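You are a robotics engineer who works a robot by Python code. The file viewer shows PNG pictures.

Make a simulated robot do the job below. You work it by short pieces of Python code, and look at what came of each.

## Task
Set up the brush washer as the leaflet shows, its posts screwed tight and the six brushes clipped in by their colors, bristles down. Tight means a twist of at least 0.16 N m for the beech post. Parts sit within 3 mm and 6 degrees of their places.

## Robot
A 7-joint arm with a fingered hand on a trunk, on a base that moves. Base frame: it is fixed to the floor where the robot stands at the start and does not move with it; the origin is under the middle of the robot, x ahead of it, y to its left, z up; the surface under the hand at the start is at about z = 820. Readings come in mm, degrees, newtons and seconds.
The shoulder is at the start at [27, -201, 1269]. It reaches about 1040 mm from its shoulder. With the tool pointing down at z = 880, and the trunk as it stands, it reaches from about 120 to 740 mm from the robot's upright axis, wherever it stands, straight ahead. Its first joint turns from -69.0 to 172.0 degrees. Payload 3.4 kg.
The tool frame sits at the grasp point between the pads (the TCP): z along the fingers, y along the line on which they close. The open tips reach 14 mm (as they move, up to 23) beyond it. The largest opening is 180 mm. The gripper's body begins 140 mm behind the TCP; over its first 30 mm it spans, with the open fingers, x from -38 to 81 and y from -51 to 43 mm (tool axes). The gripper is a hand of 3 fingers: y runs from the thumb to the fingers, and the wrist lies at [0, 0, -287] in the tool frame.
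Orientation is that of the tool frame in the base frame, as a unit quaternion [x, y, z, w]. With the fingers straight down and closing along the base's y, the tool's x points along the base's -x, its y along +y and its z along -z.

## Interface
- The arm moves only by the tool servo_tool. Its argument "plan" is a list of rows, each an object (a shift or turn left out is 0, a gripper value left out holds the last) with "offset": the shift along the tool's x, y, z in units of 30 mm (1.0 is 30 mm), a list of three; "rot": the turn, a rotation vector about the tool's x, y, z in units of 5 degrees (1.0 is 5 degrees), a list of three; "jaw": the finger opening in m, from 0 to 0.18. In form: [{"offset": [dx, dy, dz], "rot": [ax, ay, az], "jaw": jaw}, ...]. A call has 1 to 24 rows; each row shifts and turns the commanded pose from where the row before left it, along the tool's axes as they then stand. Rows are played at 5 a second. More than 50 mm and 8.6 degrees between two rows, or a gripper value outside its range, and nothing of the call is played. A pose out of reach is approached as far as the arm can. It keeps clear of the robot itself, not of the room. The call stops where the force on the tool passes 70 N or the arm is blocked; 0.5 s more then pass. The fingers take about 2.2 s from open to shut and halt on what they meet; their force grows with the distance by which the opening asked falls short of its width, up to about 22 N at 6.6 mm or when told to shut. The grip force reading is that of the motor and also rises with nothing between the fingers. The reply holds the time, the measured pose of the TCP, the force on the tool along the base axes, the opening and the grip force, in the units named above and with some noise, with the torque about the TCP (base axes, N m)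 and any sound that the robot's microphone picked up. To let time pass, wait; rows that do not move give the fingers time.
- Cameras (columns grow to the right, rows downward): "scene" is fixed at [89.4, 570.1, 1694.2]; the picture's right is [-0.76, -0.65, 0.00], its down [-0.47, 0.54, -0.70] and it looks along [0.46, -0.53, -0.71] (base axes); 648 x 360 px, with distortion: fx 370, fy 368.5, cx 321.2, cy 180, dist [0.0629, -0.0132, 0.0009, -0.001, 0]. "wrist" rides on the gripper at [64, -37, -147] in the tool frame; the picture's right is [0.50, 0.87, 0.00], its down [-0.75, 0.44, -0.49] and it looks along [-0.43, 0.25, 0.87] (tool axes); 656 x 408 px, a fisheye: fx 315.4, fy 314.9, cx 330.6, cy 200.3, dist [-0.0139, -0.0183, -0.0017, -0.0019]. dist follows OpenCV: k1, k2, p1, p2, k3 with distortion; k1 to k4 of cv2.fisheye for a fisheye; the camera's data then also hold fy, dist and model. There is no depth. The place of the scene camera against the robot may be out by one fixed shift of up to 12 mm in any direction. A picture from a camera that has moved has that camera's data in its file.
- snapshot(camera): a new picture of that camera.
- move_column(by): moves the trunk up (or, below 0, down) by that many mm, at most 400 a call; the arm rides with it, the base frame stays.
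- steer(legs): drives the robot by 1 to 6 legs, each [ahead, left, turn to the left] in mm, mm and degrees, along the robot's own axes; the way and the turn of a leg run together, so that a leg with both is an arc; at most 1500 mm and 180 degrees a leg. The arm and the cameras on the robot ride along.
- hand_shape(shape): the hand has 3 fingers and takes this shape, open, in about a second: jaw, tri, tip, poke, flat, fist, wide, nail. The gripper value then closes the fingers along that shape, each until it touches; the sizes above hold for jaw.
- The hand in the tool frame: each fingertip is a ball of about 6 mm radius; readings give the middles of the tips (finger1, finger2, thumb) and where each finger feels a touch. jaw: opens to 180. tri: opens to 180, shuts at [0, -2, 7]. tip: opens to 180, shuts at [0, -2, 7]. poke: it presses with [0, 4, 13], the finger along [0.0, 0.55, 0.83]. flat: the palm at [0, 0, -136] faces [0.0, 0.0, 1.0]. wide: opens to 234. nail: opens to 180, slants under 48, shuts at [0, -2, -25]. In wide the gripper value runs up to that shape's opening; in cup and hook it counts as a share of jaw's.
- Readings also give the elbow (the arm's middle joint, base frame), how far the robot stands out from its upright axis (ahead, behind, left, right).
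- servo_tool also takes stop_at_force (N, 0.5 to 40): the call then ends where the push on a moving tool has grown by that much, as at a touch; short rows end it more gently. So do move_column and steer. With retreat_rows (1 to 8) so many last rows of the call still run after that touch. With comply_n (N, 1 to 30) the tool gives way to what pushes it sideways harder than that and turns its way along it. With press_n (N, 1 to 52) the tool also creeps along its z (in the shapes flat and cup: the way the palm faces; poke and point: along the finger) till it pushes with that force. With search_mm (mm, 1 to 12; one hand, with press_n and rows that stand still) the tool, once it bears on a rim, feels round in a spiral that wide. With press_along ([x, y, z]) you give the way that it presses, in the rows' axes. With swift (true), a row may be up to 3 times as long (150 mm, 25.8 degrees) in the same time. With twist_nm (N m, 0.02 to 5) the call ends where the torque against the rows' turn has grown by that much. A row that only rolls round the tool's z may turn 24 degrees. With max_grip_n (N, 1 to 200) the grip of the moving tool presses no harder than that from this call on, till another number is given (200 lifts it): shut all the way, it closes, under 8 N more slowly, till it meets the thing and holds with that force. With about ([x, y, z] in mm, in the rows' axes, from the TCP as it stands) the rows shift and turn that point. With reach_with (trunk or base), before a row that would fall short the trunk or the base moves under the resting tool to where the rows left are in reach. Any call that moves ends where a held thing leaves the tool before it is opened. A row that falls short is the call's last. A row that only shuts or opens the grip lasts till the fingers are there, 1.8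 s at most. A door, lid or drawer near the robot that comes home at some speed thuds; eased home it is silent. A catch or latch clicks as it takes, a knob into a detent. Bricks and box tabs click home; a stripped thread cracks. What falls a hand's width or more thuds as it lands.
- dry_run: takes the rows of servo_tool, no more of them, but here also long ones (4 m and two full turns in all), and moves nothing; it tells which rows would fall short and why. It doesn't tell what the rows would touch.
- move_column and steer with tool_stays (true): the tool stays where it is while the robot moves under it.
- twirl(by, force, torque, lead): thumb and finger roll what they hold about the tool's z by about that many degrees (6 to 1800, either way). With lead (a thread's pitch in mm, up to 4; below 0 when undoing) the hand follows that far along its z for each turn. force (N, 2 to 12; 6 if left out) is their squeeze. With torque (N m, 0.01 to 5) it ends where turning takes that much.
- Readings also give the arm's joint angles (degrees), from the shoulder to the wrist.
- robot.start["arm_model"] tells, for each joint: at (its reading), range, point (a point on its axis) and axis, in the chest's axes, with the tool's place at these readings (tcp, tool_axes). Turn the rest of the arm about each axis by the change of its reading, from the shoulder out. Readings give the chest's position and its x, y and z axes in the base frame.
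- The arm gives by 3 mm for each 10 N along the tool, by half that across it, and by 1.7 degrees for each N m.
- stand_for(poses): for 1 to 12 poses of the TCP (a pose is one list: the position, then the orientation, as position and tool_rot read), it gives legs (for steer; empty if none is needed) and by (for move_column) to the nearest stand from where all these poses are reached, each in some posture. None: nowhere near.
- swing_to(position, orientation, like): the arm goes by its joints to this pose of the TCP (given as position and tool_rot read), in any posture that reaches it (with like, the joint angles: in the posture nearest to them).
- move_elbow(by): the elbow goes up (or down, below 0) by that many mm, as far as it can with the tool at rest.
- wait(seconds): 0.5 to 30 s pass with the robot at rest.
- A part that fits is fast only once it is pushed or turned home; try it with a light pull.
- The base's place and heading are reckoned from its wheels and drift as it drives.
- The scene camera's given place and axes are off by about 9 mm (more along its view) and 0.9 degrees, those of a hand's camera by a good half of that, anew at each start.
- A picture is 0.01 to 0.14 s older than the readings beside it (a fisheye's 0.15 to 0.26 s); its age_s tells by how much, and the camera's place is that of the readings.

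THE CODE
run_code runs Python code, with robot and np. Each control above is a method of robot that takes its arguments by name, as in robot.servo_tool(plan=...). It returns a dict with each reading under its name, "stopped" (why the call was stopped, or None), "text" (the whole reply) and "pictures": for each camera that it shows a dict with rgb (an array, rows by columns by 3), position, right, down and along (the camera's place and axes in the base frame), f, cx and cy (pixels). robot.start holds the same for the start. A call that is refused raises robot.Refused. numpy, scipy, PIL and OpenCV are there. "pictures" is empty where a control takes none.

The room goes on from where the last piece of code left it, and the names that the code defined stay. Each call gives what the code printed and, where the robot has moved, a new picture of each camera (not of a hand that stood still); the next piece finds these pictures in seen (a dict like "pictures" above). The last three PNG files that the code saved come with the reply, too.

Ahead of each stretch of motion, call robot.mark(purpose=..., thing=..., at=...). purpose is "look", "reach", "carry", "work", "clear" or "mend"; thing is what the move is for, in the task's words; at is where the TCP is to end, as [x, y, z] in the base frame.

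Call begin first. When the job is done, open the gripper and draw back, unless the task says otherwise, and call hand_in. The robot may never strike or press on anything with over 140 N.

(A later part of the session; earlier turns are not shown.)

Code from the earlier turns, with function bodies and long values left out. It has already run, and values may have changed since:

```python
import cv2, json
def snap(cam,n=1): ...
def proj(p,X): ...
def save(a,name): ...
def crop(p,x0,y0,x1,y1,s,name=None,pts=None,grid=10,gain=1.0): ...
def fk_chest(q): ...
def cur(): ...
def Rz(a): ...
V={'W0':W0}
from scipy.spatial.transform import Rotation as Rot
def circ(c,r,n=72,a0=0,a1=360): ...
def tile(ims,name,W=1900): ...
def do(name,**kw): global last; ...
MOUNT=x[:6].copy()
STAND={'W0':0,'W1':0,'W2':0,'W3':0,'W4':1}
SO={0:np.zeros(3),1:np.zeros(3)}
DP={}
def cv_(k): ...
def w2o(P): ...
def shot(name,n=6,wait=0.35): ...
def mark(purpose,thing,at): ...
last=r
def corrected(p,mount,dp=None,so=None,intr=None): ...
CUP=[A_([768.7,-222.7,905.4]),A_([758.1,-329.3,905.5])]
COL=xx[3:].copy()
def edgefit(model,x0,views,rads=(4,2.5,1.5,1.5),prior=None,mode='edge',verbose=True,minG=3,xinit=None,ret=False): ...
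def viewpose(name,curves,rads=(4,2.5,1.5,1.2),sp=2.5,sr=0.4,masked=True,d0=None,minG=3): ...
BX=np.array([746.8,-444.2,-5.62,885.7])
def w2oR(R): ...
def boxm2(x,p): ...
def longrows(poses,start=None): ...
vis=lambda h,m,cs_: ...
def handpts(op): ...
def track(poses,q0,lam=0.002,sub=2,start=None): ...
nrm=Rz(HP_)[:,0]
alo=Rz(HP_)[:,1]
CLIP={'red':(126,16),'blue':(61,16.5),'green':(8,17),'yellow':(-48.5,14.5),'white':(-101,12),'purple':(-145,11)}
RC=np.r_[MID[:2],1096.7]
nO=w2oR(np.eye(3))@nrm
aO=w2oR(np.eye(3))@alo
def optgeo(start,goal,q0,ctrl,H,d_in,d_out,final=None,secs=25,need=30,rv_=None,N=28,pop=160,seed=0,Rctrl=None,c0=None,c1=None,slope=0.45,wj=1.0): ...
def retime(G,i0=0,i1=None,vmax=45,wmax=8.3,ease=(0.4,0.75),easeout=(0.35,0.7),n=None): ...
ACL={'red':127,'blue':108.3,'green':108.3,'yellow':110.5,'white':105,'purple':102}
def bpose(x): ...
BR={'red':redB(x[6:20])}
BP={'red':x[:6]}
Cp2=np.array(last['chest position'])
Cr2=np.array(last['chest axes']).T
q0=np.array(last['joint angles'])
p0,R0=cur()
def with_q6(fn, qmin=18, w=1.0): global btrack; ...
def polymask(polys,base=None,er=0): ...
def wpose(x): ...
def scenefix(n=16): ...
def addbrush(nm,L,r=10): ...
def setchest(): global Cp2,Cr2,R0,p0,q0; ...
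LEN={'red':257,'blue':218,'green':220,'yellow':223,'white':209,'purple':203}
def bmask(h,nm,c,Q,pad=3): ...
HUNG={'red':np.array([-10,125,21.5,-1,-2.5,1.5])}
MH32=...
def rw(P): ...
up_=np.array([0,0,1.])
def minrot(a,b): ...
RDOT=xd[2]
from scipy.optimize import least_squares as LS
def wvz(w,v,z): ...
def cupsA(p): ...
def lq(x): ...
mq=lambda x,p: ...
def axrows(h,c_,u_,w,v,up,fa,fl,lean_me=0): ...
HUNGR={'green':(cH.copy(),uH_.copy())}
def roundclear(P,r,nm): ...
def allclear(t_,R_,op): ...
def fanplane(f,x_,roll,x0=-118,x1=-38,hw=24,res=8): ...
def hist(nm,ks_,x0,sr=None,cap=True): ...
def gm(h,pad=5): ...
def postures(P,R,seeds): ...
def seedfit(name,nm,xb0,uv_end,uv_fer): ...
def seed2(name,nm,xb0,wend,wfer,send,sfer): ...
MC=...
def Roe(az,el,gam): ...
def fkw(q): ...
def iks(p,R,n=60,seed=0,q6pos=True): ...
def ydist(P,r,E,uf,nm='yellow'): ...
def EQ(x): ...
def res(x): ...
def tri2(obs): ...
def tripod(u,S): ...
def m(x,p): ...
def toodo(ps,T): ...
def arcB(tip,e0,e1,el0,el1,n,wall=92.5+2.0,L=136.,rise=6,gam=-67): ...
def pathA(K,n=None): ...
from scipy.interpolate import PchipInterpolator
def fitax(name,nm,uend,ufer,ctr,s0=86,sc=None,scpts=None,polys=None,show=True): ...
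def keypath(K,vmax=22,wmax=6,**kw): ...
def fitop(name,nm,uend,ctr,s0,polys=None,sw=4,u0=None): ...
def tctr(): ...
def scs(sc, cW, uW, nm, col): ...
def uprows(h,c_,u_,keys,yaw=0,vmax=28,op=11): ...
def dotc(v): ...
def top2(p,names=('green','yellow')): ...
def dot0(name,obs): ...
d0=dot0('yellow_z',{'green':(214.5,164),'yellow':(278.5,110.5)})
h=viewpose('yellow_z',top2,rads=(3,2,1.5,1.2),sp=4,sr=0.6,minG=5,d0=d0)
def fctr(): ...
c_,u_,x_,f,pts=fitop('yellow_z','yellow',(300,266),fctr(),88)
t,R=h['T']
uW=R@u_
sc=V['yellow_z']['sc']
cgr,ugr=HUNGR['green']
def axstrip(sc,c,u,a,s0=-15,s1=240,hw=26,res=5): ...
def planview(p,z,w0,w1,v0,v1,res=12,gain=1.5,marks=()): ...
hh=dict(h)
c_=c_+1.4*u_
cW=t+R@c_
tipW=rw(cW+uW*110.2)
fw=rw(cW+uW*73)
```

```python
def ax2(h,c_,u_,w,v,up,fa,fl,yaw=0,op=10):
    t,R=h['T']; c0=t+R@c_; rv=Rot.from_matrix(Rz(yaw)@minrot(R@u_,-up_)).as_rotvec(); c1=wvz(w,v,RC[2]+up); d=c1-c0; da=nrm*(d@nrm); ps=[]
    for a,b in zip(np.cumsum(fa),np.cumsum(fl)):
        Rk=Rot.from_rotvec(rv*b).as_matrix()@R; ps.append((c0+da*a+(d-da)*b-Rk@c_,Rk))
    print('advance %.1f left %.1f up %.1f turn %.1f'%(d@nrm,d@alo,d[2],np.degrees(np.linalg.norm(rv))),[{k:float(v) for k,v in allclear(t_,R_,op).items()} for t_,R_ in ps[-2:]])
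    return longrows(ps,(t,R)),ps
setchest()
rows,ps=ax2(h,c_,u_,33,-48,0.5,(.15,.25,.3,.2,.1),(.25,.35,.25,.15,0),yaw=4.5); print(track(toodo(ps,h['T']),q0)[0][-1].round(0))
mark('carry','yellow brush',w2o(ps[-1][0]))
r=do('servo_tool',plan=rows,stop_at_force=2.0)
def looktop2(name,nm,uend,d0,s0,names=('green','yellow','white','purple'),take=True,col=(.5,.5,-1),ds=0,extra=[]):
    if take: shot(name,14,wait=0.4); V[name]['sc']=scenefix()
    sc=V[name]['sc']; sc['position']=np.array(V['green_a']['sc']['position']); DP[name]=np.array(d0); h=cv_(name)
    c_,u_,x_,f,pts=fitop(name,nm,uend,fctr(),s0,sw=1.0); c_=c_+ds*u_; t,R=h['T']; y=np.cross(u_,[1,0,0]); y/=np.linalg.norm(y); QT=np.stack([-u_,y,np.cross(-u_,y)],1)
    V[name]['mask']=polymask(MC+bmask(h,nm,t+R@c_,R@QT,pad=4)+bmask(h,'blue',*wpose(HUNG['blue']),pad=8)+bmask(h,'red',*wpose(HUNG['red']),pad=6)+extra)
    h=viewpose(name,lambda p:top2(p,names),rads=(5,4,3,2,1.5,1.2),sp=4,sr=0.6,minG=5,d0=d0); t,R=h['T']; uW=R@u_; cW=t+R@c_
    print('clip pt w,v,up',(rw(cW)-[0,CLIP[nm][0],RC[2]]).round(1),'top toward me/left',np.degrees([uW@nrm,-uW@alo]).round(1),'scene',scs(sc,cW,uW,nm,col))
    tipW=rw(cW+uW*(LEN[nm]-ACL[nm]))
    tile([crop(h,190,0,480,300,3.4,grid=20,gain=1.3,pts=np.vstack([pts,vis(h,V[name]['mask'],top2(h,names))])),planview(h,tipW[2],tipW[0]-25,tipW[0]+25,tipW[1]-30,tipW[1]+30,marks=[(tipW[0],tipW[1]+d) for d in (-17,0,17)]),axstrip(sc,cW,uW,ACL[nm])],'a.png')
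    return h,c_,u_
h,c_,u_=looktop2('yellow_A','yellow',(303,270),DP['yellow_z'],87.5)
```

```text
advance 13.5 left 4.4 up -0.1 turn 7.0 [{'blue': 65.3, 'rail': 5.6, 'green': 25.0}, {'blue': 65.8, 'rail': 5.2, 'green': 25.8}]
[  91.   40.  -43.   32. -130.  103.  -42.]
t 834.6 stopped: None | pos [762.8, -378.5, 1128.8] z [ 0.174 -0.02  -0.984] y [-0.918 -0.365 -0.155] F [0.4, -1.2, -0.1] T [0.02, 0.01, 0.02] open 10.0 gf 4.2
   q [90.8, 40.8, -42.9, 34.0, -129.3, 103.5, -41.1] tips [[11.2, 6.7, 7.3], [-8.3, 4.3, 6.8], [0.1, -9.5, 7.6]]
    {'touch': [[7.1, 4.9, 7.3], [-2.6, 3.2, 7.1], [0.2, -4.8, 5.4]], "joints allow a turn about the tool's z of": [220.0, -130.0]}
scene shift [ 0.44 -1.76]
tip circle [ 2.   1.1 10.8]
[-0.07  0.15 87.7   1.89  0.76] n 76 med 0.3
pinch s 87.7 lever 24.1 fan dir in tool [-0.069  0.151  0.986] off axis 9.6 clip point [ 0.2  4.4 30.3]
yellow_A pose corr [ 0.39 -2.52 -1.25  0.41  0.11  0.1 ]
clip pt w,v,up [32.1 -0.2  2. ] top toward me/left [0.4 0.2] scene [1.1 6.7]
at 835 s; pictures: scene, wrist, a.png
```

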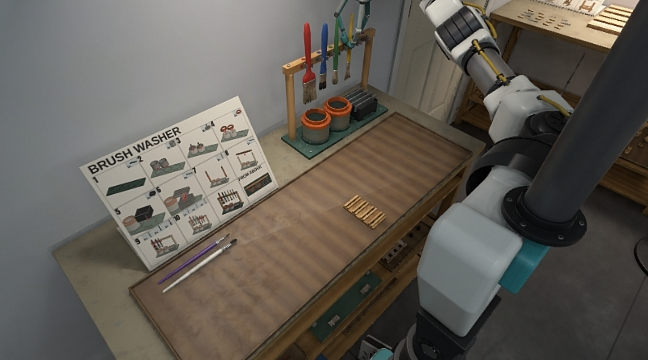

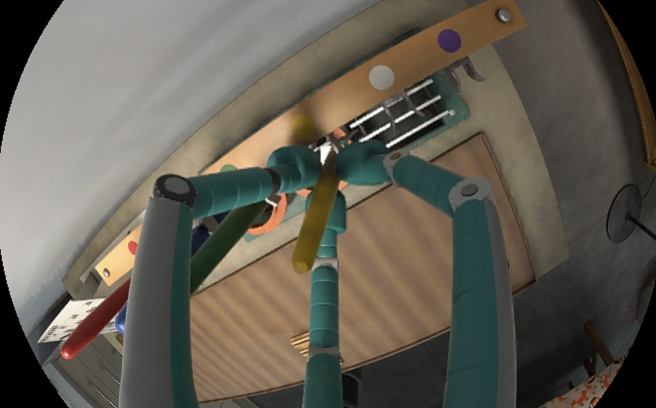

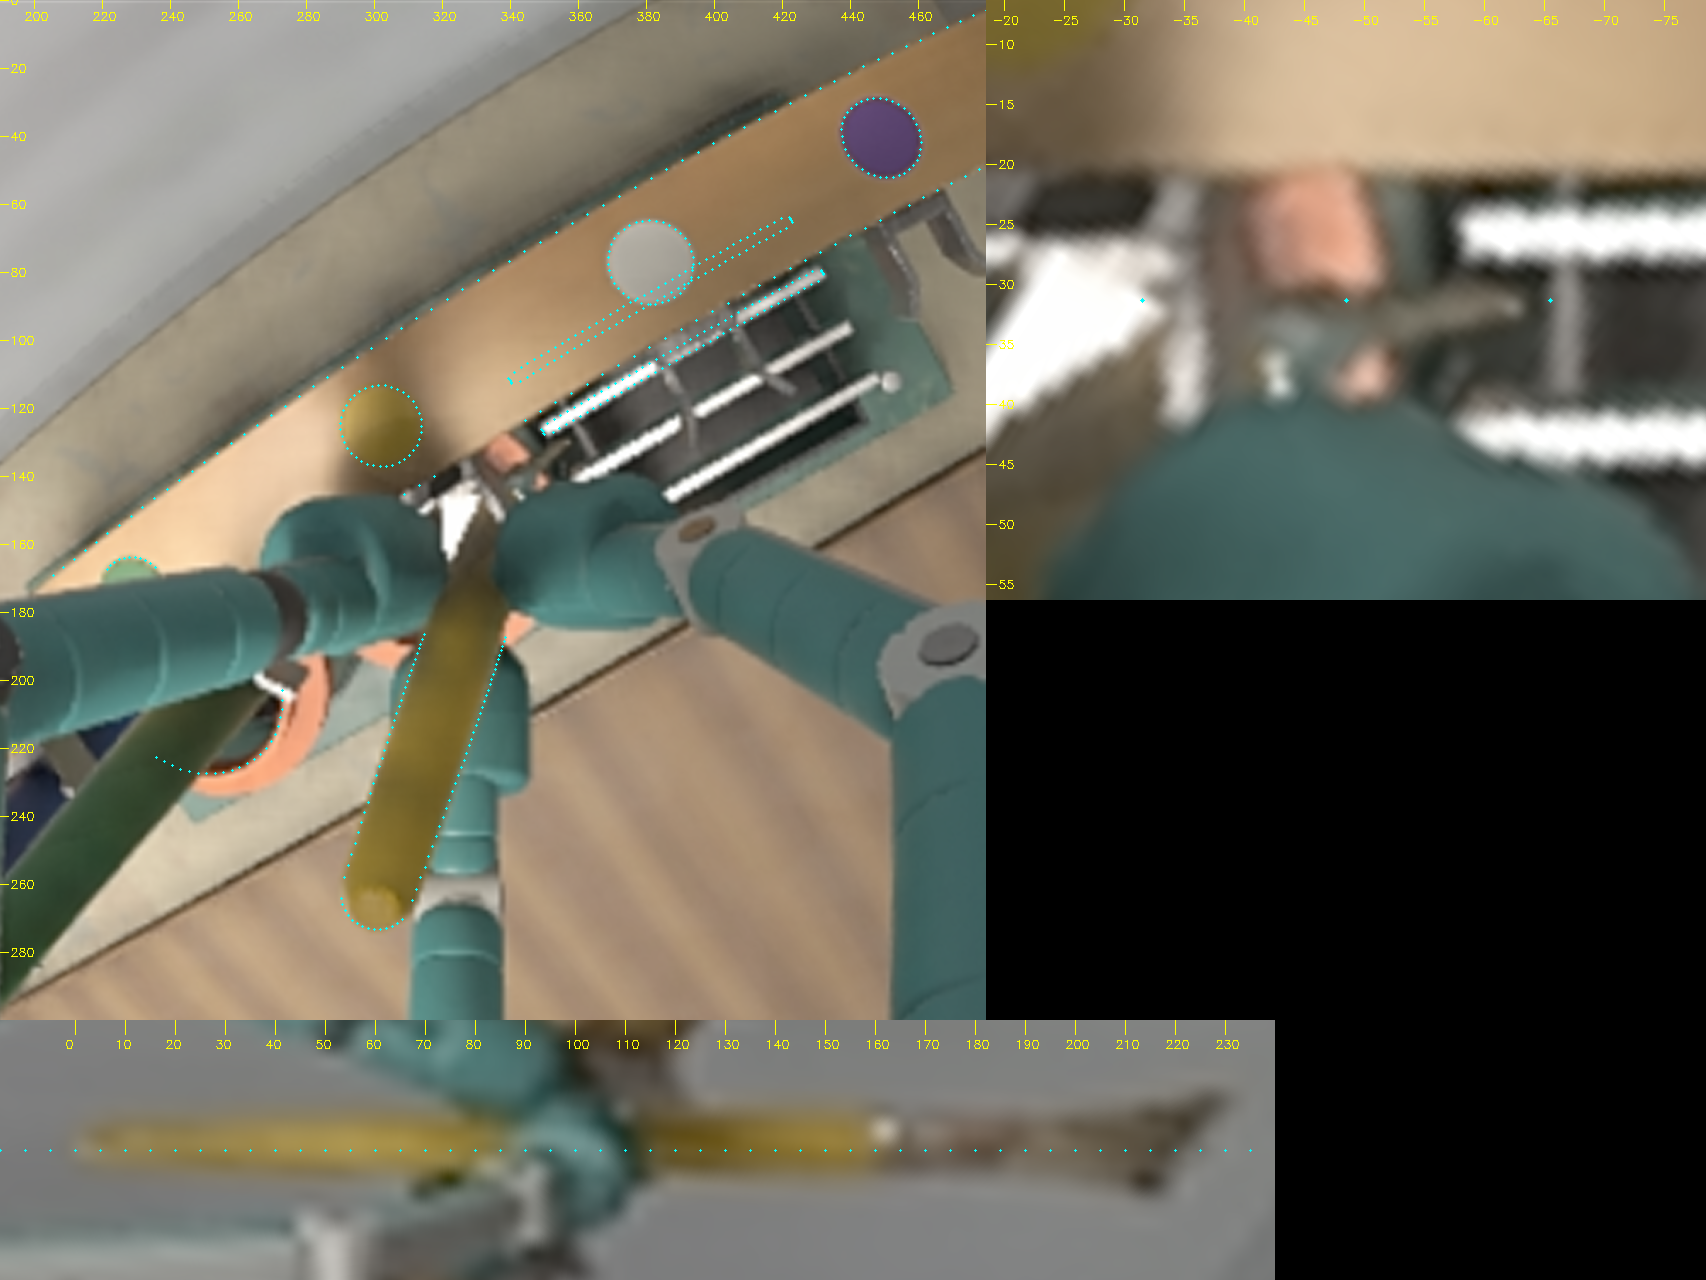

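```python
t,R=h['T']; st=[2.5,2,1.2,0.9,0.7,0.6,0.5,0.4,0.4,0.3,0.3,0.3]
rows=[{'offset':(R.T@(nrm*s+(np.array([0,0,-0.4])+alo*0.1)*(i<2))/30).tolist()} for i,s in enumerate(st)]
mark('work','yellow brush',w2o(t+nrm*9))
r=do('servo_tool',plan=rows,stop_at_force=1.5)
h,c_,u_=looktop2('yellow_B','yellow',(301,267),DP['yellow_A'],87.5)
```

```text
t 836.9 stopped: stopped in row 9: the force on the tool changed by as much as was asked; the commanded pose now lies on the row's line, as far along as the tool got | pos [771.2, -378.9, 1128.8] z [ 0.177 -0.02  -0.984] y [-0.918 -0.363 -0.158] F [-0.4, -1.4, 0.4] T [0.01, -0.02, -0.04] open 10.3 gf 4.9
   q [92.3, 39.0, -43.3, 30.0, -130.4, 102.1, -42.6] tips [[11.2, 6.7, 7.3], [-7.1, 3.8, 5.8], [0.1, -9.5, 7.6]]
    {'touch': [[7.3, 4.2, 7.0], [-2.8, 3.0, 6.1], [1.2, -5.5, 5.7]], "joints allow a turn about the tool's z of": [220.0, -130.0], 'heard': 'snap', 'stopped in row 9': "the force on the tool changed by as much as was asked; the commanded pose now lies on the row's line, as far along as the tool got"}
scene shift [ 0.36 -1.59]
tip circle [ 2.8  0.6 10.4]
[-0.06  0.14 87.84  2.74  0.38] n 77 med 0.28
pinch s 87.8 lever 24.0 fan dir in tool [-0.063  0.143  0.988] off axis 9.0 clip point [ 1.2  3.8 29.9]
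yellow_B pose corr [-0.41 -3.94 -1.33 -0.29  0.01  0.09]
clip pt w,v,up [22.7 -1.4  1.8] top toward me/left [1.3 1. ] scene [0.5 5.9]
at 837 s; pictures: scene, wrist, a.png
```

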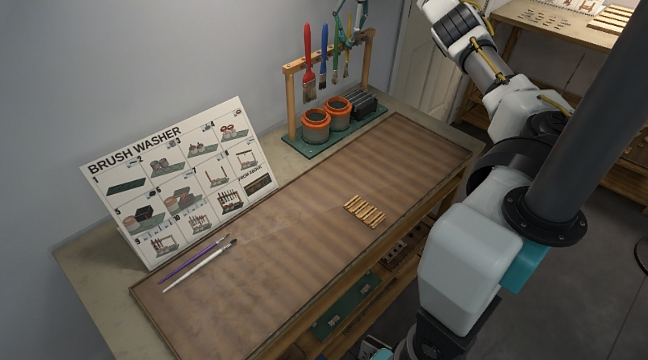

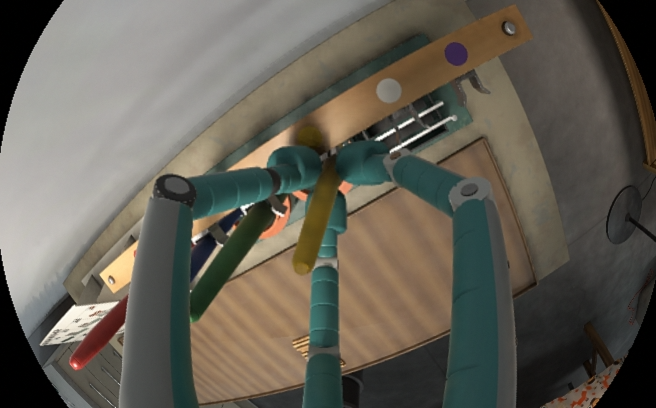

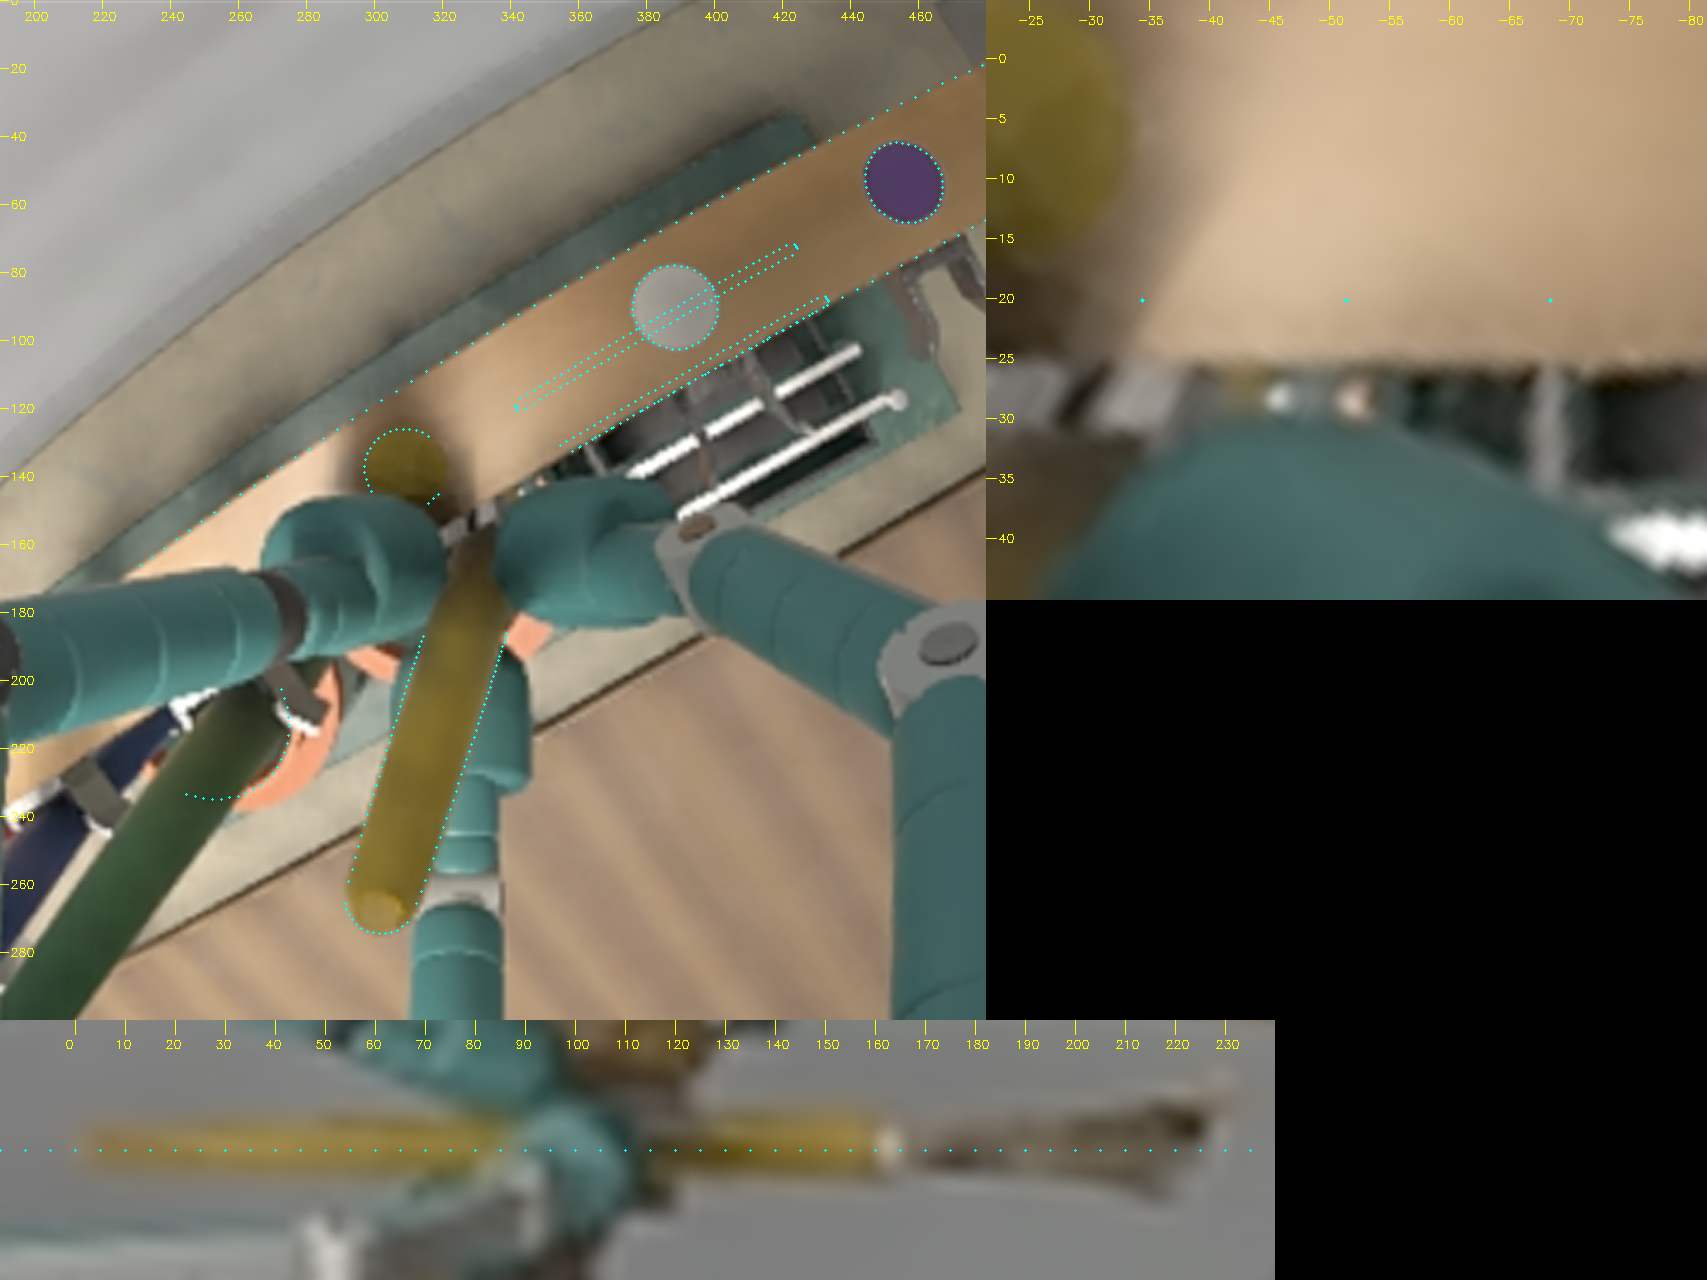

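```python
mark('clear','yellow brush',cur()[0])
r=do('servo_tool',plan=[{},{},{}],max_grip_n=1.2)
h,c_,u_=looktop2('yellow_C','yellow',(301,267),DP['yellow_B'],87.5)
```

```text
t 838.7 stopped: None | pos [771.5, -380.5, 1128.2] z [ 0.178 -0.023 -0.984] y [-0.918 -0.365 -0.157] F [0.2, -0.5, 0.9] T [-0.01, -0.04, 0.03] open 10.2 gf 1.3
   q [92.1, 39.2, -43.3, 30.3, -130.3, 102.1, -42.5] tips [[12.9, 7.0, 7.1], [-8.9, 4.7, 7.6], [-0.7, -9.8, 6.8]]
    {'mean force': [-0.41, -1.07, 1.3], 'touch': [[7.3, 3.8, 6.9], None, [2.7, -4.6, 6.9]], "joints allow a turn about the tool's z of": [220.0, -130.0]}
scene shift [ 0.42 -1.81]
tip circle [ 2.5  1.6 11.8]
[-0.06  0.14 87.82  2.26  0.91] n 79 med 0.31
pinch s 87.8 lever 24.0 fan dir in tool [-0.055  0.138  0.989] off axis 8.6 clip point [ 1.   4.2 30.2]
yellow_C pose corr [ 0.68 -3.07 -0.55 -0.2  -0.04  0.01]
clip pt w,v,up [22.9 -1.1  1.4] top toward me/left [1.8 1.2] scene [1.7 7.1]
at 839 s; pictures: scene, wrist, a.png
```

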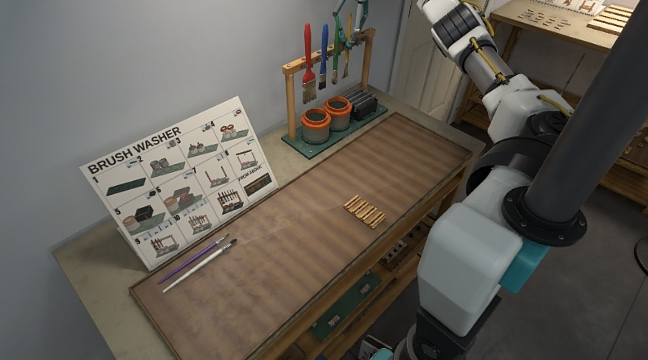

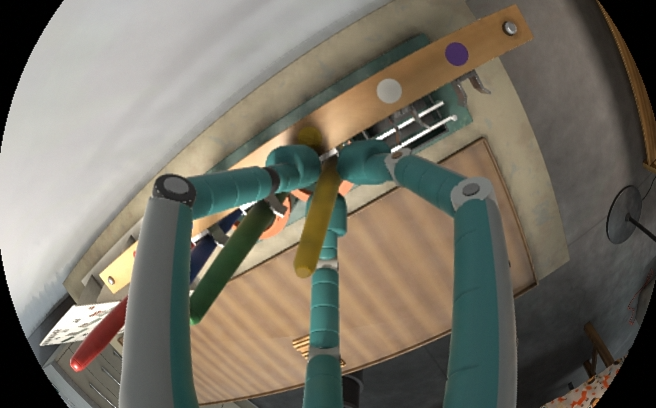

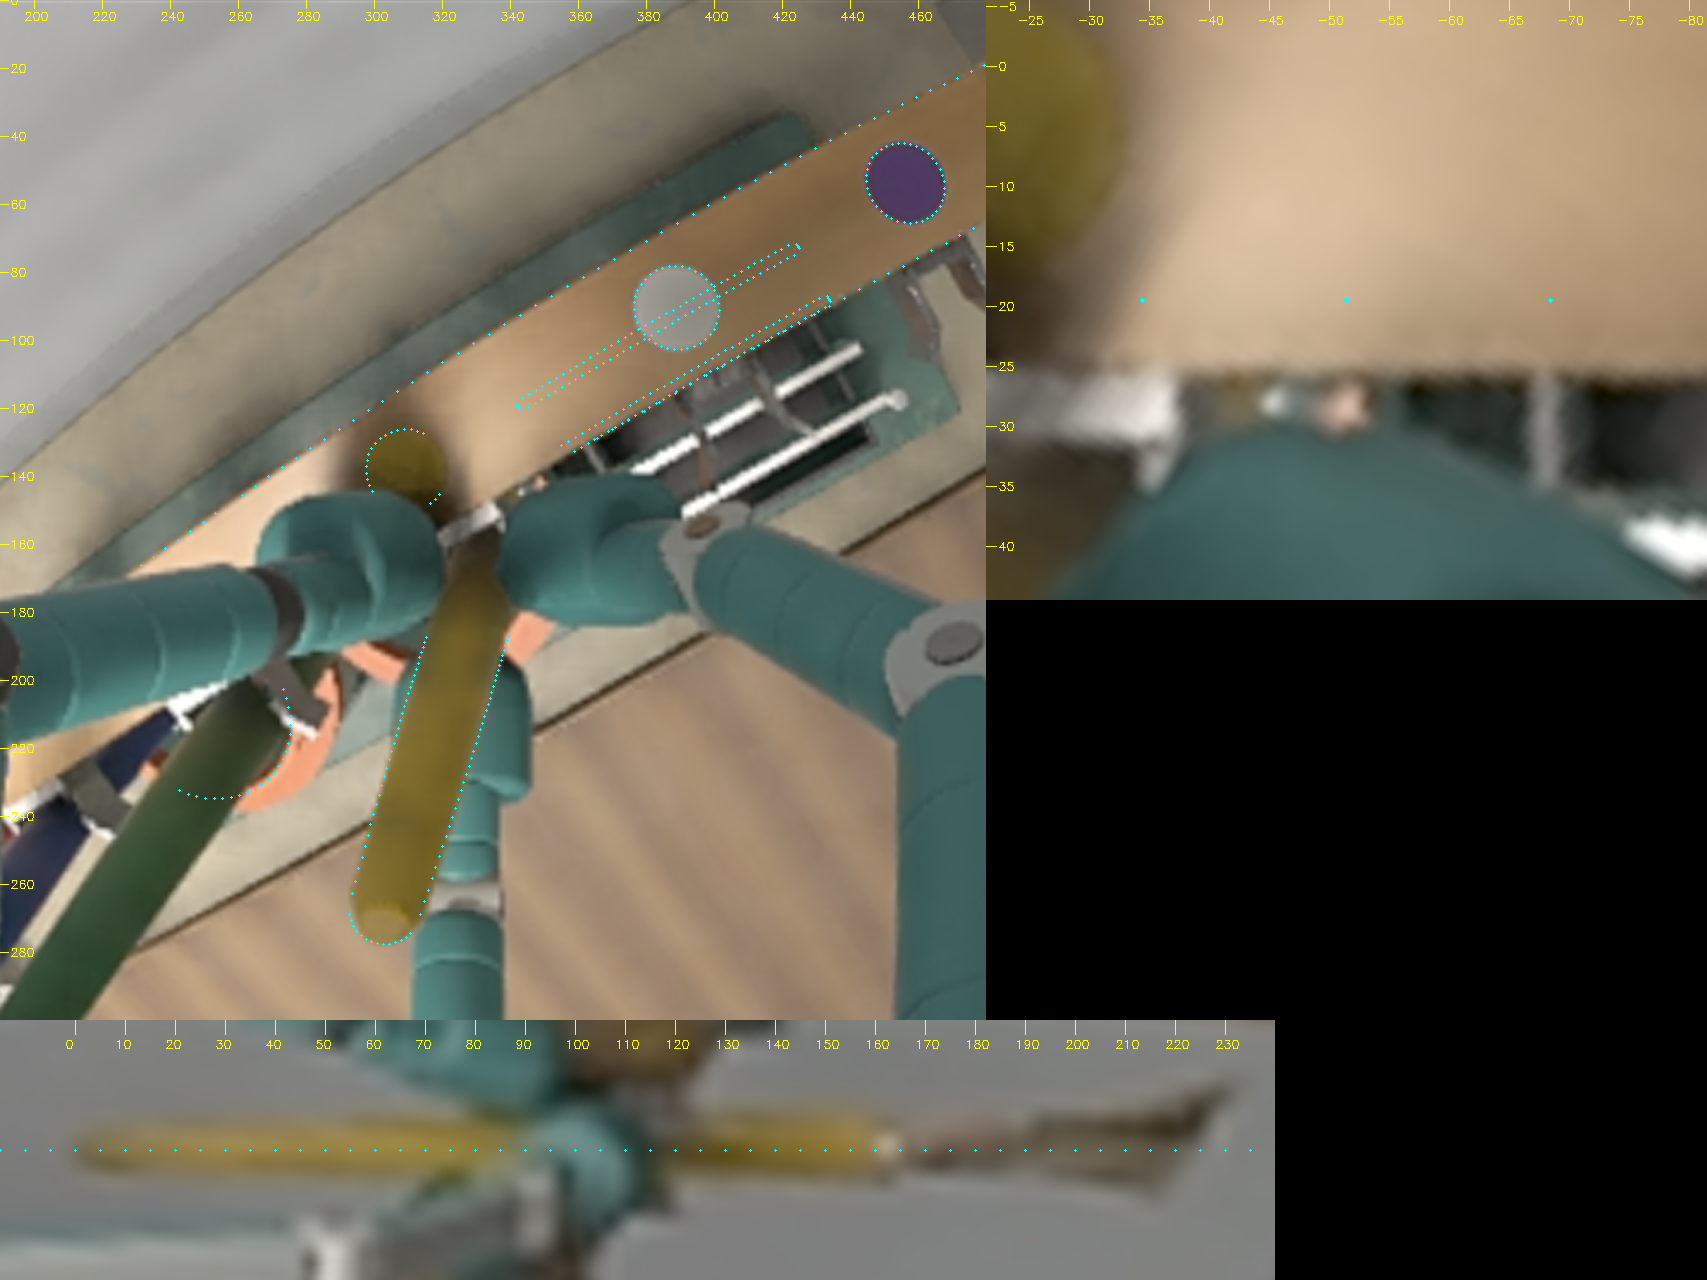

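```python
r=do('servo_tool',plan=[{'jaw':0.016},{'jaw':0.020},{'jaw':0.024},{'jaw':0.029}])
h=shot('yellow_D',14,wait=0.6); sc=V['yellow_D']['sc']=scenefix(); sc['position']=np.array(V['green_a']['sc']['position']); t,R=cv_('yellow_C')['T']; cW=t+R@c_; uW=R@u_
tile([crop(h,190,60,480,300,3.6,grid=20,gain=1.3),axstrip(sc,cW,uW,111.8)],'a.png')
```

```text
t 840.4 stopped: None | pos [770.7, -378.5, 1128.2] z [ 0.178 -0.023 -0.984] y [-0.918 -0.365 -0.157] F [-0.5, 0.4, 0.5] T [0.02, 0.0, 0.0] open 27.8 gf 0.0
   q [92.0, 39.2, -43.3, 30.4, -130.2, 102.1, -42.4] tips [[17.4, 10.4, 8.1], [-18.2, 10.2, 8.2], [0.1, -21.4, 7.5]]
    {'mean force': [-0.06, -0.2, 0.16], "joints allow a turn about the tool's z of": [220.0, -130.0]}
scene shift [ 0.44 -1.6 ]
at 840 s; pictures: scene, wrist, a.png
```

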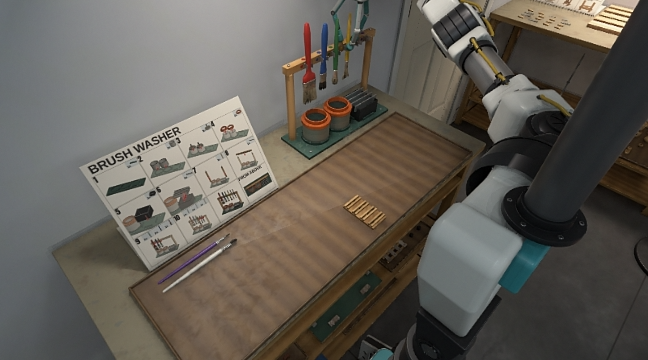

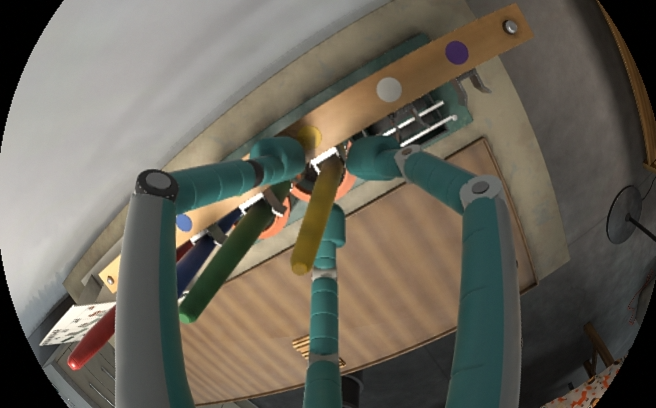

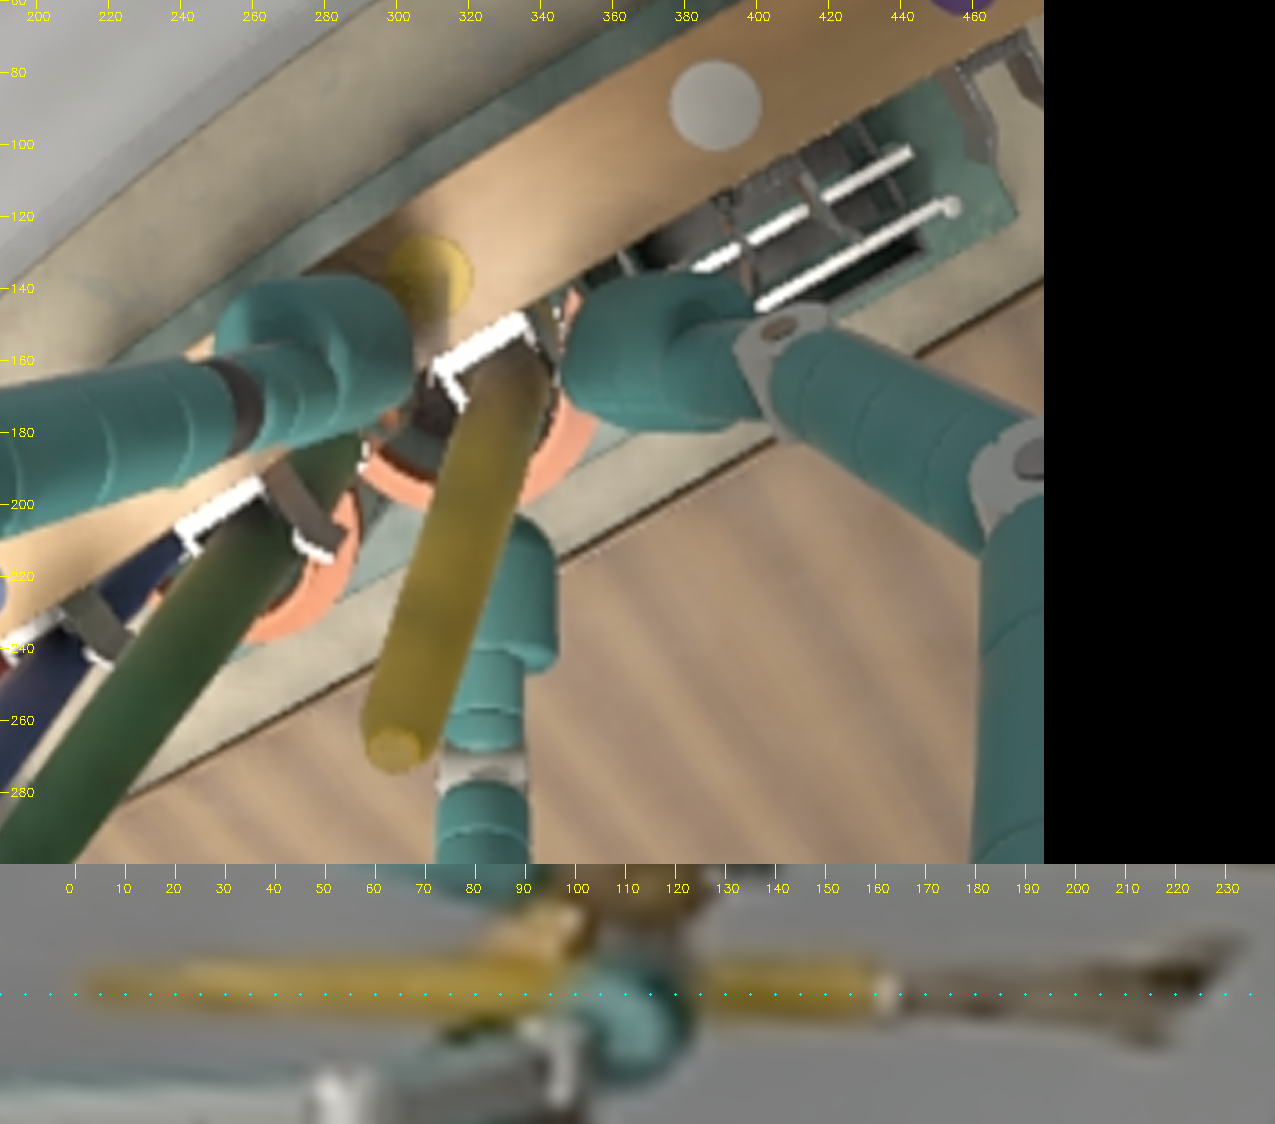

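```python
DP['yellow_D']=DP['yellow_C']; V['yellow_D']['mask']=polymask(MH32+[[(285,265),(320,150),(350,150),(320,278)],[(0,280),(130,240),(130,310),(0,360)]])
h=viewpose('yellow_D',lambda p:top2(p,('yellow','white','purple'))[:6],rads=(4,3,2,1.5,1.2),sp=4,sr=0.6,minG=5,d0=DP['yellow_C']); t,R=h['T']
ctr=R.T@(wvz(23.6,-48,RC[2]+24)-t); print(ctr.round(1))
c_,u_,x_,f,pts=fitop('yellow_D','yellow',(299.5,267),ctr,88,polys=MH32,sw=1.0); cW=t+R@c_; uW=R@u_; print((rw(cW)-[0,-48,RC[2]]).round(1),np.degrees([uW@nrm,-uW@alo]).round(1))
HUNGR['yellow']=(cW,-uW); addbrush('yellow',222,r=12); print(HUNG)
setchest(); sh=Cp2+Cr2@fk_chest(q0)[2][1]; print('shoulder',sh.round(0),'wrist dist',np.linalg.norm(p0-R0[:,2]*287-sh).round(0),'max',np.linalg.norm(fk_chest(np.r_[q0[:3],3,q0[4:]])[2][5]-fk_chest(q0)[2][1]).round(0))
def exitcost(x,verbose=False):
    K=np.array([[0,0,0,0,28],[x[0],x[1],x[2],x[3]*0.3,38],[x[4],x[5],x[6],x[3]*0.7,46],[x[7],x[8],x[9],x[3],48],[x[10],x[11],x[12],x[3],48],[95,x[13],x[14],x[3],44]]); KS=PchipInterpolator(np.arange(6),K)(np.linspace(0,5,31)); cl=[]
    for k in KS:
        c=allclear(t-nrm*k[0]+alo*k[1]+[0,0,k[2]],Rz(k[3])@R,k[4]); cl.append([c['yellow'],c['green'],c['rail']+6])
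    cl=np.array(cl); L=np.linalg.norm(np.diff(KS[:,:3],axis=0),axis=1).sum(); dist=np.array([np.linalg.norm(p0-nO*k[0]+aO*k[1]+[0,0,k[2]]-R0[:,2]*287-sh) for k in KS])
    if verbose: print(K.round(0)); print(cl.T.round(0)); print(dist.round(0)); return KS
    return (np.maximum(0,13-cl[2:])**2).sum()+0.6*L+(np.maximum(0,dist-dist[0]-5)**2).sum()+0.05*x[3]**2
from scipy.optimize import minimize
s=minimize(exitcost,[1,1,8,0,8,6,22,25,11,34,55,12,38,25,30],method='Powell',options={'maxfev':2500,'xtol':0.5,'ftol':0.01}); KX=exitcost(s.x,True)
```

```text
yellow_D pose corr [-0.01 -1.71  0.09  0.19  0.19  0.01]
[2.1 0.3 7.8]
[-0.05  0.14 88.46  2.16  0.21] n 40 med 0.23
pinch s 88.5 lever 23.3 fan dir in tool [-0.054  0.143  0.988] off axis 8.8 clip point [ 0.9  3.6 30.9]
[23.  -0.4  0.7] [1.3 1.1]
{'red': array([ -0.35402969, 124.72099941,  21.93672001,  -0.77773739,
        -2.37494598,  -0.19811789]), 'blue': array([ 3.17529588, 59.9211662 , 24.33480807, -0.37736132, -0.76503216,
        0.82546615])}
shoulder [  96.  -31. 1271.] wrist dist 725.0 max 743.0
[[ 0.  0.  0.  0. 28.]
 [ 0. -2. 27. -1. 38.]
 [ 9.  4. 27. -3. 46.]
 [14. 12. 35. -5. 48.]
 [86. 10. 46. -5. 48.]
 [95. 14. 46. -5. 44.]]
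[[ 6.  8. 10. 10. 11. 12. 13. 13. 13. 13. 13. 13. 13. 14. 14. 13. 13. 13.
  14. 14. 10. 13. 22. 33. 38. 41. 43. 45. 47. 48. 49.]
 [27. 27. 28. 28. 28. 28. 28. 28. 28. 28. 29. 27. 26. 24. 23. 22. 20. 19.
  18. 15. 11. 12. 20. 30. 36. 38. 40. 42. 43. 43. 44.]
 [11. 18. 23. 28. 32. 35. 36. 37. 38. 39. 40. 40. 40. 41. 42. 43. 45. 47.
  48. 50. 53. 60. 66. 73. 76. 78. 79. 80. 82. 82. 83.]]
[725. 726. 728. 729. 730. 730. 730. 730. 729. 727. 725. 723. 721. 720.
 719. 718. 717. 717. 716. 711. 700. 686. 672. 661. 655. 653. 651. 649.
 648. 647. 646.]
at 840 s; pictures: none, as the robot has not moved
```

```python
KX=[(0,-1,8,0,36),(1,-1,20,-1,44),(6,3,31,-3,48),(16,10,39,-5,48),(34,12,44,-5,48),(60,13,46,-6,46),(92,20,42,-8,40)]
KS=PchipInterpolator(np.arange(8),np.array([(0,0,0,0,28)]+KX,float))(np.linspace(0,7,29))
print(np.array([[allclear(t-nrm*k[0]+alo*k[1]+[0,0,k[2]],Rz(k[3])@R,k[4])[n] for n in ('yellow','green','rail')] for k in KS]).T.round(0))
ps0=[(p0-nO*k[0]+aO*k[1]+[0,0,k[2]],Rz(k[3])@R0) for k in KX]; Q0_,e=track(ps0,q0); print(Q0_.round(0),e)
E1=np.array([np.cos(np.radians(30)),np.sin(np.radians(30)),0])
def pick2(nm,s,z,x=None,off=3.3):
    c,Q=bpose(BP[nm] if x is None else x); uf=-Q[:,0]; az=np.degrees(np.arctan2(uf[1],uf[0])); Rg=Roe(az,-90,-60); G_=c+uf*(s-BR[nm]['a']); tg=G_-Rg@E1*off; tg[2]=z; return tg,Rg
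tg,Rg=pick2('white',81,866); print(tg,Rg.round(2))
Pg,Rgo=w2o(tg),w2oR(Rg); pa,Ra=ps0[-1]; H=handpts(30)[::2]
ctrl=[pa+(Pg-pa)*s+np.array([-80,0,35])*np.sin(np.pi*s) for s in (.15,.38,.62,.85)]
G=with_q6(lambda:optgeo((pa,Ra),(Pg,Rgo),Q0_[-1],ctrl,H,-nO*50+aO*35+[0,0,-10],np.array([0,0,65.]),secs=50,need=45,slope=0.55),qmin=14)
ps1=retime(G,wmax=8,vmax=47,ease=(0.85,),easeout=(0.25,0.55,0.85)); ps=ps0+ps1; Q_,e=track(ps,q0); print(len(ps),e)
for (p,R_),q in zip(ps,Q_[1:]): print(p.round(0),R_[:,2].round(2),q.round(0))
```

```text
[[ 6.  7.  9. 10. 11. 12. 14. 15. 15. 16. 16. 16. 16. 15. 15. 15. 14. 13.
  11. 10. 10. 11. 13. 16. 20. 26. 33. 40. 49.]
 [27. 27. 27. 28. 28. 28. 28. 28. 28. 28. 28. 28. 28. 26. 24. 21. 19. 16.
  14. 12. 10.  9. 10. 12. 16. 20. 26. 32. 39.]
 [ 5.  7.  9. 11. 13. 16. 18. 22. 25. 28. 31. 34. 37. 40. 42. 44. 46. 47.
  49. 50. 52. 54. 57. 60. 61. 63. 65. 68. 72.]]
[[  92.   39.  -43.   30. -130.  102.  -42.]
 [  94.   38.  -44.   26. -131.  101.  -45.]
 [  95.   38.  -44.   25. -132.  102.  -44.]
 [  95.   38.  -44.   28. -132.  104.  -41.]
 [  94.   40.  -44.   34. -130.  106.  -36.]
 [  92.   43.  -43.   42. -128.  109.  -33.]
 [  89.   47.  -42.   51. -125.  112.  -28.]
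 [  84.   52.  -40.   61. -121.  115.  -21.]] 0.0012258492452365234
[644.28358544 385.95663471 866.        ] [[-0.9  -0.43 -0.  ]
 [-0.43  0.9  -0.  ]
 [ 0.   -0.   -1.  ]]
gens 91 cost 767
len 818 turn 112; clear [45. 48. 45. 49. 48. 51. 51. 64. 85. 68. 57. 53. 53. 53. 52. 50. 48. 46.
 45. 45. 47. 50. 54. 58. 55. 42. 28. 12.] arm 124.0 
  end [[66.0, -20.0, -56.0, 43.0, -138.0, 97.0, 112.0], [66.0, -20.0, -56.0, 43.0, -138.0, 97.0, 112.0]] maxstep 8.0 margin 0.0 min|q6| 93.0 err 0.0 elbow [ 433.   97. 1134.]
27 0.001485834735917147
[ 771. -379. 1136.] [ 0.18 -0.02 -0.98] [  94.   38.  -44.   26. -131.  101.  -45.]
[ 770. -379. 1148.] [ 0.18 -0.03 -0.98] [  95.   38.  -44.   25. -132.  102.  -44.]
[ 765. -375. 1159.] [ 0.18 -0.03 -0.98] [  95.   38.  -44.   28. -132.  104.  -41.]
[ 756. -367. 1167.] [ 0.18 -0.04 -0.98] [  94.   40.  -44.   34. -130.  106.  -36.]
[ 738. -363. 1172.] [ 0.18 -0.04 -0.98] [  92.   43.  -43.   42. -128.  109.  -33.]
[ 712. -360. 1174.] [ 0.17 -0.04 -0.98] [  89.   47.  -42.   51. -125.  112.  -28.]
[ 681. -350. 1170.] [ 0.17 -0.05 -0.98] [  84.   52.  -40.   61. -121.  115.  -21.]
[ 677. -324. 1148.] [ 0.26 -0.   -0.97] [  76.   55.  -36.   71. -116.  110.  -13.]
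[ 682. -292. 1119.] [ 0.34  0.05 -0.94] [  67.   58.  -32.   79. -111.  103.   -6.]
[ 687. -256. 1092.] [ 0.38  0.11 -0.92] [  61.   58.  -30.   84. -109.   97.    2.]
[ 690. -217. 1068.] [ 0.39  0.15 -0.91] [  57.   56.  -30.   87. -108.   94.    9.]
[ 691. -177. 1048.] [ 0.37  0.19 -0.91] [  55.   53.  -30.   89. -108.   93.   17.]
[ 690. -135. 1031.] [ 0.33  0.23 -0.91] [  55.   50.  -31.   90. -109.   94.   24.]
[ 686.  -93. 1017.] [ 0.28  0.27 -0.92] [  55.   46.  -33.   89. -109.   95.   32.]
[ 682.  -51. 1006.] [ 0.22  0.3  -0.93] [  56.   41.  -34.   88. -109.   97.   40.]
[677.  -8. 998.] [ 0.15  0.33 -0.93] [  57.   37.  -36.   86. -109.   99.   47.]
[671.  35. 991.] [ 0.09  0.35 -0.93] [  57.   32.  -37.   85. -109.  101.   55.]
[673.  79. 982.] [ 0.09  0.35 -0.93] [  58.   28.  -39.   84. -112.  100.   62.]
[672. 120. 966.] [ 0.05  0.35 -0.93] [  58.   23.  -41.   81. -113.  100.   69.]
[666. 163. 955.] [ 0.    0.34 -0.94] [  58.   17.  -42.   78. -115.  101.   76.]
[660. 206. 944.] [-0.03  0.32 -0.95] [  59.   12.  -44.   75. -118.  101.   84.]
[655. 249. 932.] [-0.04  0.28 -0.96] [  60.    6.  -47.   71. -121.  102.   91.]
[650. 292. 920.] [-0.05  0.22 -0.97] [  61.   -0.  -49.   66. -125.  101.   98.]
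[646. 333. 905.] [-0.04  0.15 -0.99] [  63.   -7.  -52.   59. -130.  101.  105.]
[643. 366. 890.] [-0.02  0.07 -1.  ] [  65.  -14.  -54.   52. -134.  100.  109.]
[642. 384. 876.] [-0.    0.02 -1.  ] [  66.  -18.  -56.   45. -137.   98.  111.]
[642. 388. 866.] [-0. -0. -1.] [  66.  -19.  -56.   43. -138.   97.  112.]
at 840 s; pictures: none, as the robot has not moved
```

```python
PT=(0,0,0,0.5,2,4.5,7)
def exitpose(k,pt,p_,R_,n_,a_): return p_-n_*k[0]+a_*k[1]+[0,0,k[2]],Rot.from_rotvec(-a_*np.radians(pt)).as_matrix()@Rz(k[3])@R_
KX[-1]=(84,17,44,-8,40)
KS=PchipInterpolator(np.arange(8),np.c_[np.array([(0,0,0,0,28)]+KX,float),(0,)+PT])(np.linspace(0,7,29))
print(np.array([[allclear(*exitpose(k,k[5],t,R,nrm,alo),k[4])[n] for n in ('yellow','green','rail')] for k in KS]).T.round(0))
ps0=[exitpose(k,pt,p0,R0,nO,aO) for k,pt in zip(KX,PT)]; Q0_,e=track(ps0,q0); print(Q0_[-3:].round(0),e)
rows=longrows(ps0,(p0,R0))
for r_,k in zip(rows,KX): r_['jaw']=k[4]/1000
for i in (3,4,5): rows[i].pop('jaw')
rows[6].pop('jaw')
mark('clear','yellow brush',ps0[-1][0])
r=do('servo_tool',plan=rows)
h=shot('yellow_E',14,wait=0.5); sc=V['yellow_E']['sc']=scenefix(24); sc['position']=np.array(V['green_a']['sc']['position'])
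tile([crop(h,100,0,480,260,3.2,grid=20,gain=1.3),axstrip(sc,HUNGR['yellow'][0],-HUNGR['yellow'][1],111.8)],'a.png')
```

```text
[[ 6.  7.  9. 10. 11. 12. 14. 15. 15. 16. 16. 16. 16. 15. 15. 15. 14. 13.
  12. 10. 10. 11. 13. 17. 21. 26. 31. 36. 42.]
 [27. 27. 27. 28. 28. 28. 28. 28. 28. 28. 28. 28. 28. 26. 24. 21. 19. 16.
  14. 12. 10.  9. 11. 14. 18. 23. 28. 33. 39.]
 [ 5.  7.  9. 11. 13. 16. 18. 22. 25. 28. 31. 34. 37. 40. 42. 44. 46. 48.
  50. 51. 53. 56. 59. 62. 64. 66. 68. 70. 73.]]
[[  90.   45.  -42.   45. -127.  108.  -31.]
 [  85.   51.  -40.   58. -123.  109.  -25.]
 [  80.   55.  -37.   68. -119.  109.  -18.]] 0.0012779998307661973
t 843.1 stopped: None | pos [689.9, -353.2, 1172.4] z [ 0.292 -0.058 -0.955] y [-0.934 -0.234 -0.272] F [0.2, -0.7, 0.0] T [0.04, 0.03, -0.03] open 46.2 gf 0.0
   q [82.9, 56.6, -42.0, 68.7, -115.8, 108.1, -16.3] tips [[25.9, 14.9, 7.9], [-26.2, 15.0, 7.4], [-0.9, -30.1, 6.6]]
    {"joints allow a turn about the tool's z of": [190.0, -150.0]}
scene shift [ 0.47 -1.45]
at 843 s; pictures: scene, wrist, a.png
```

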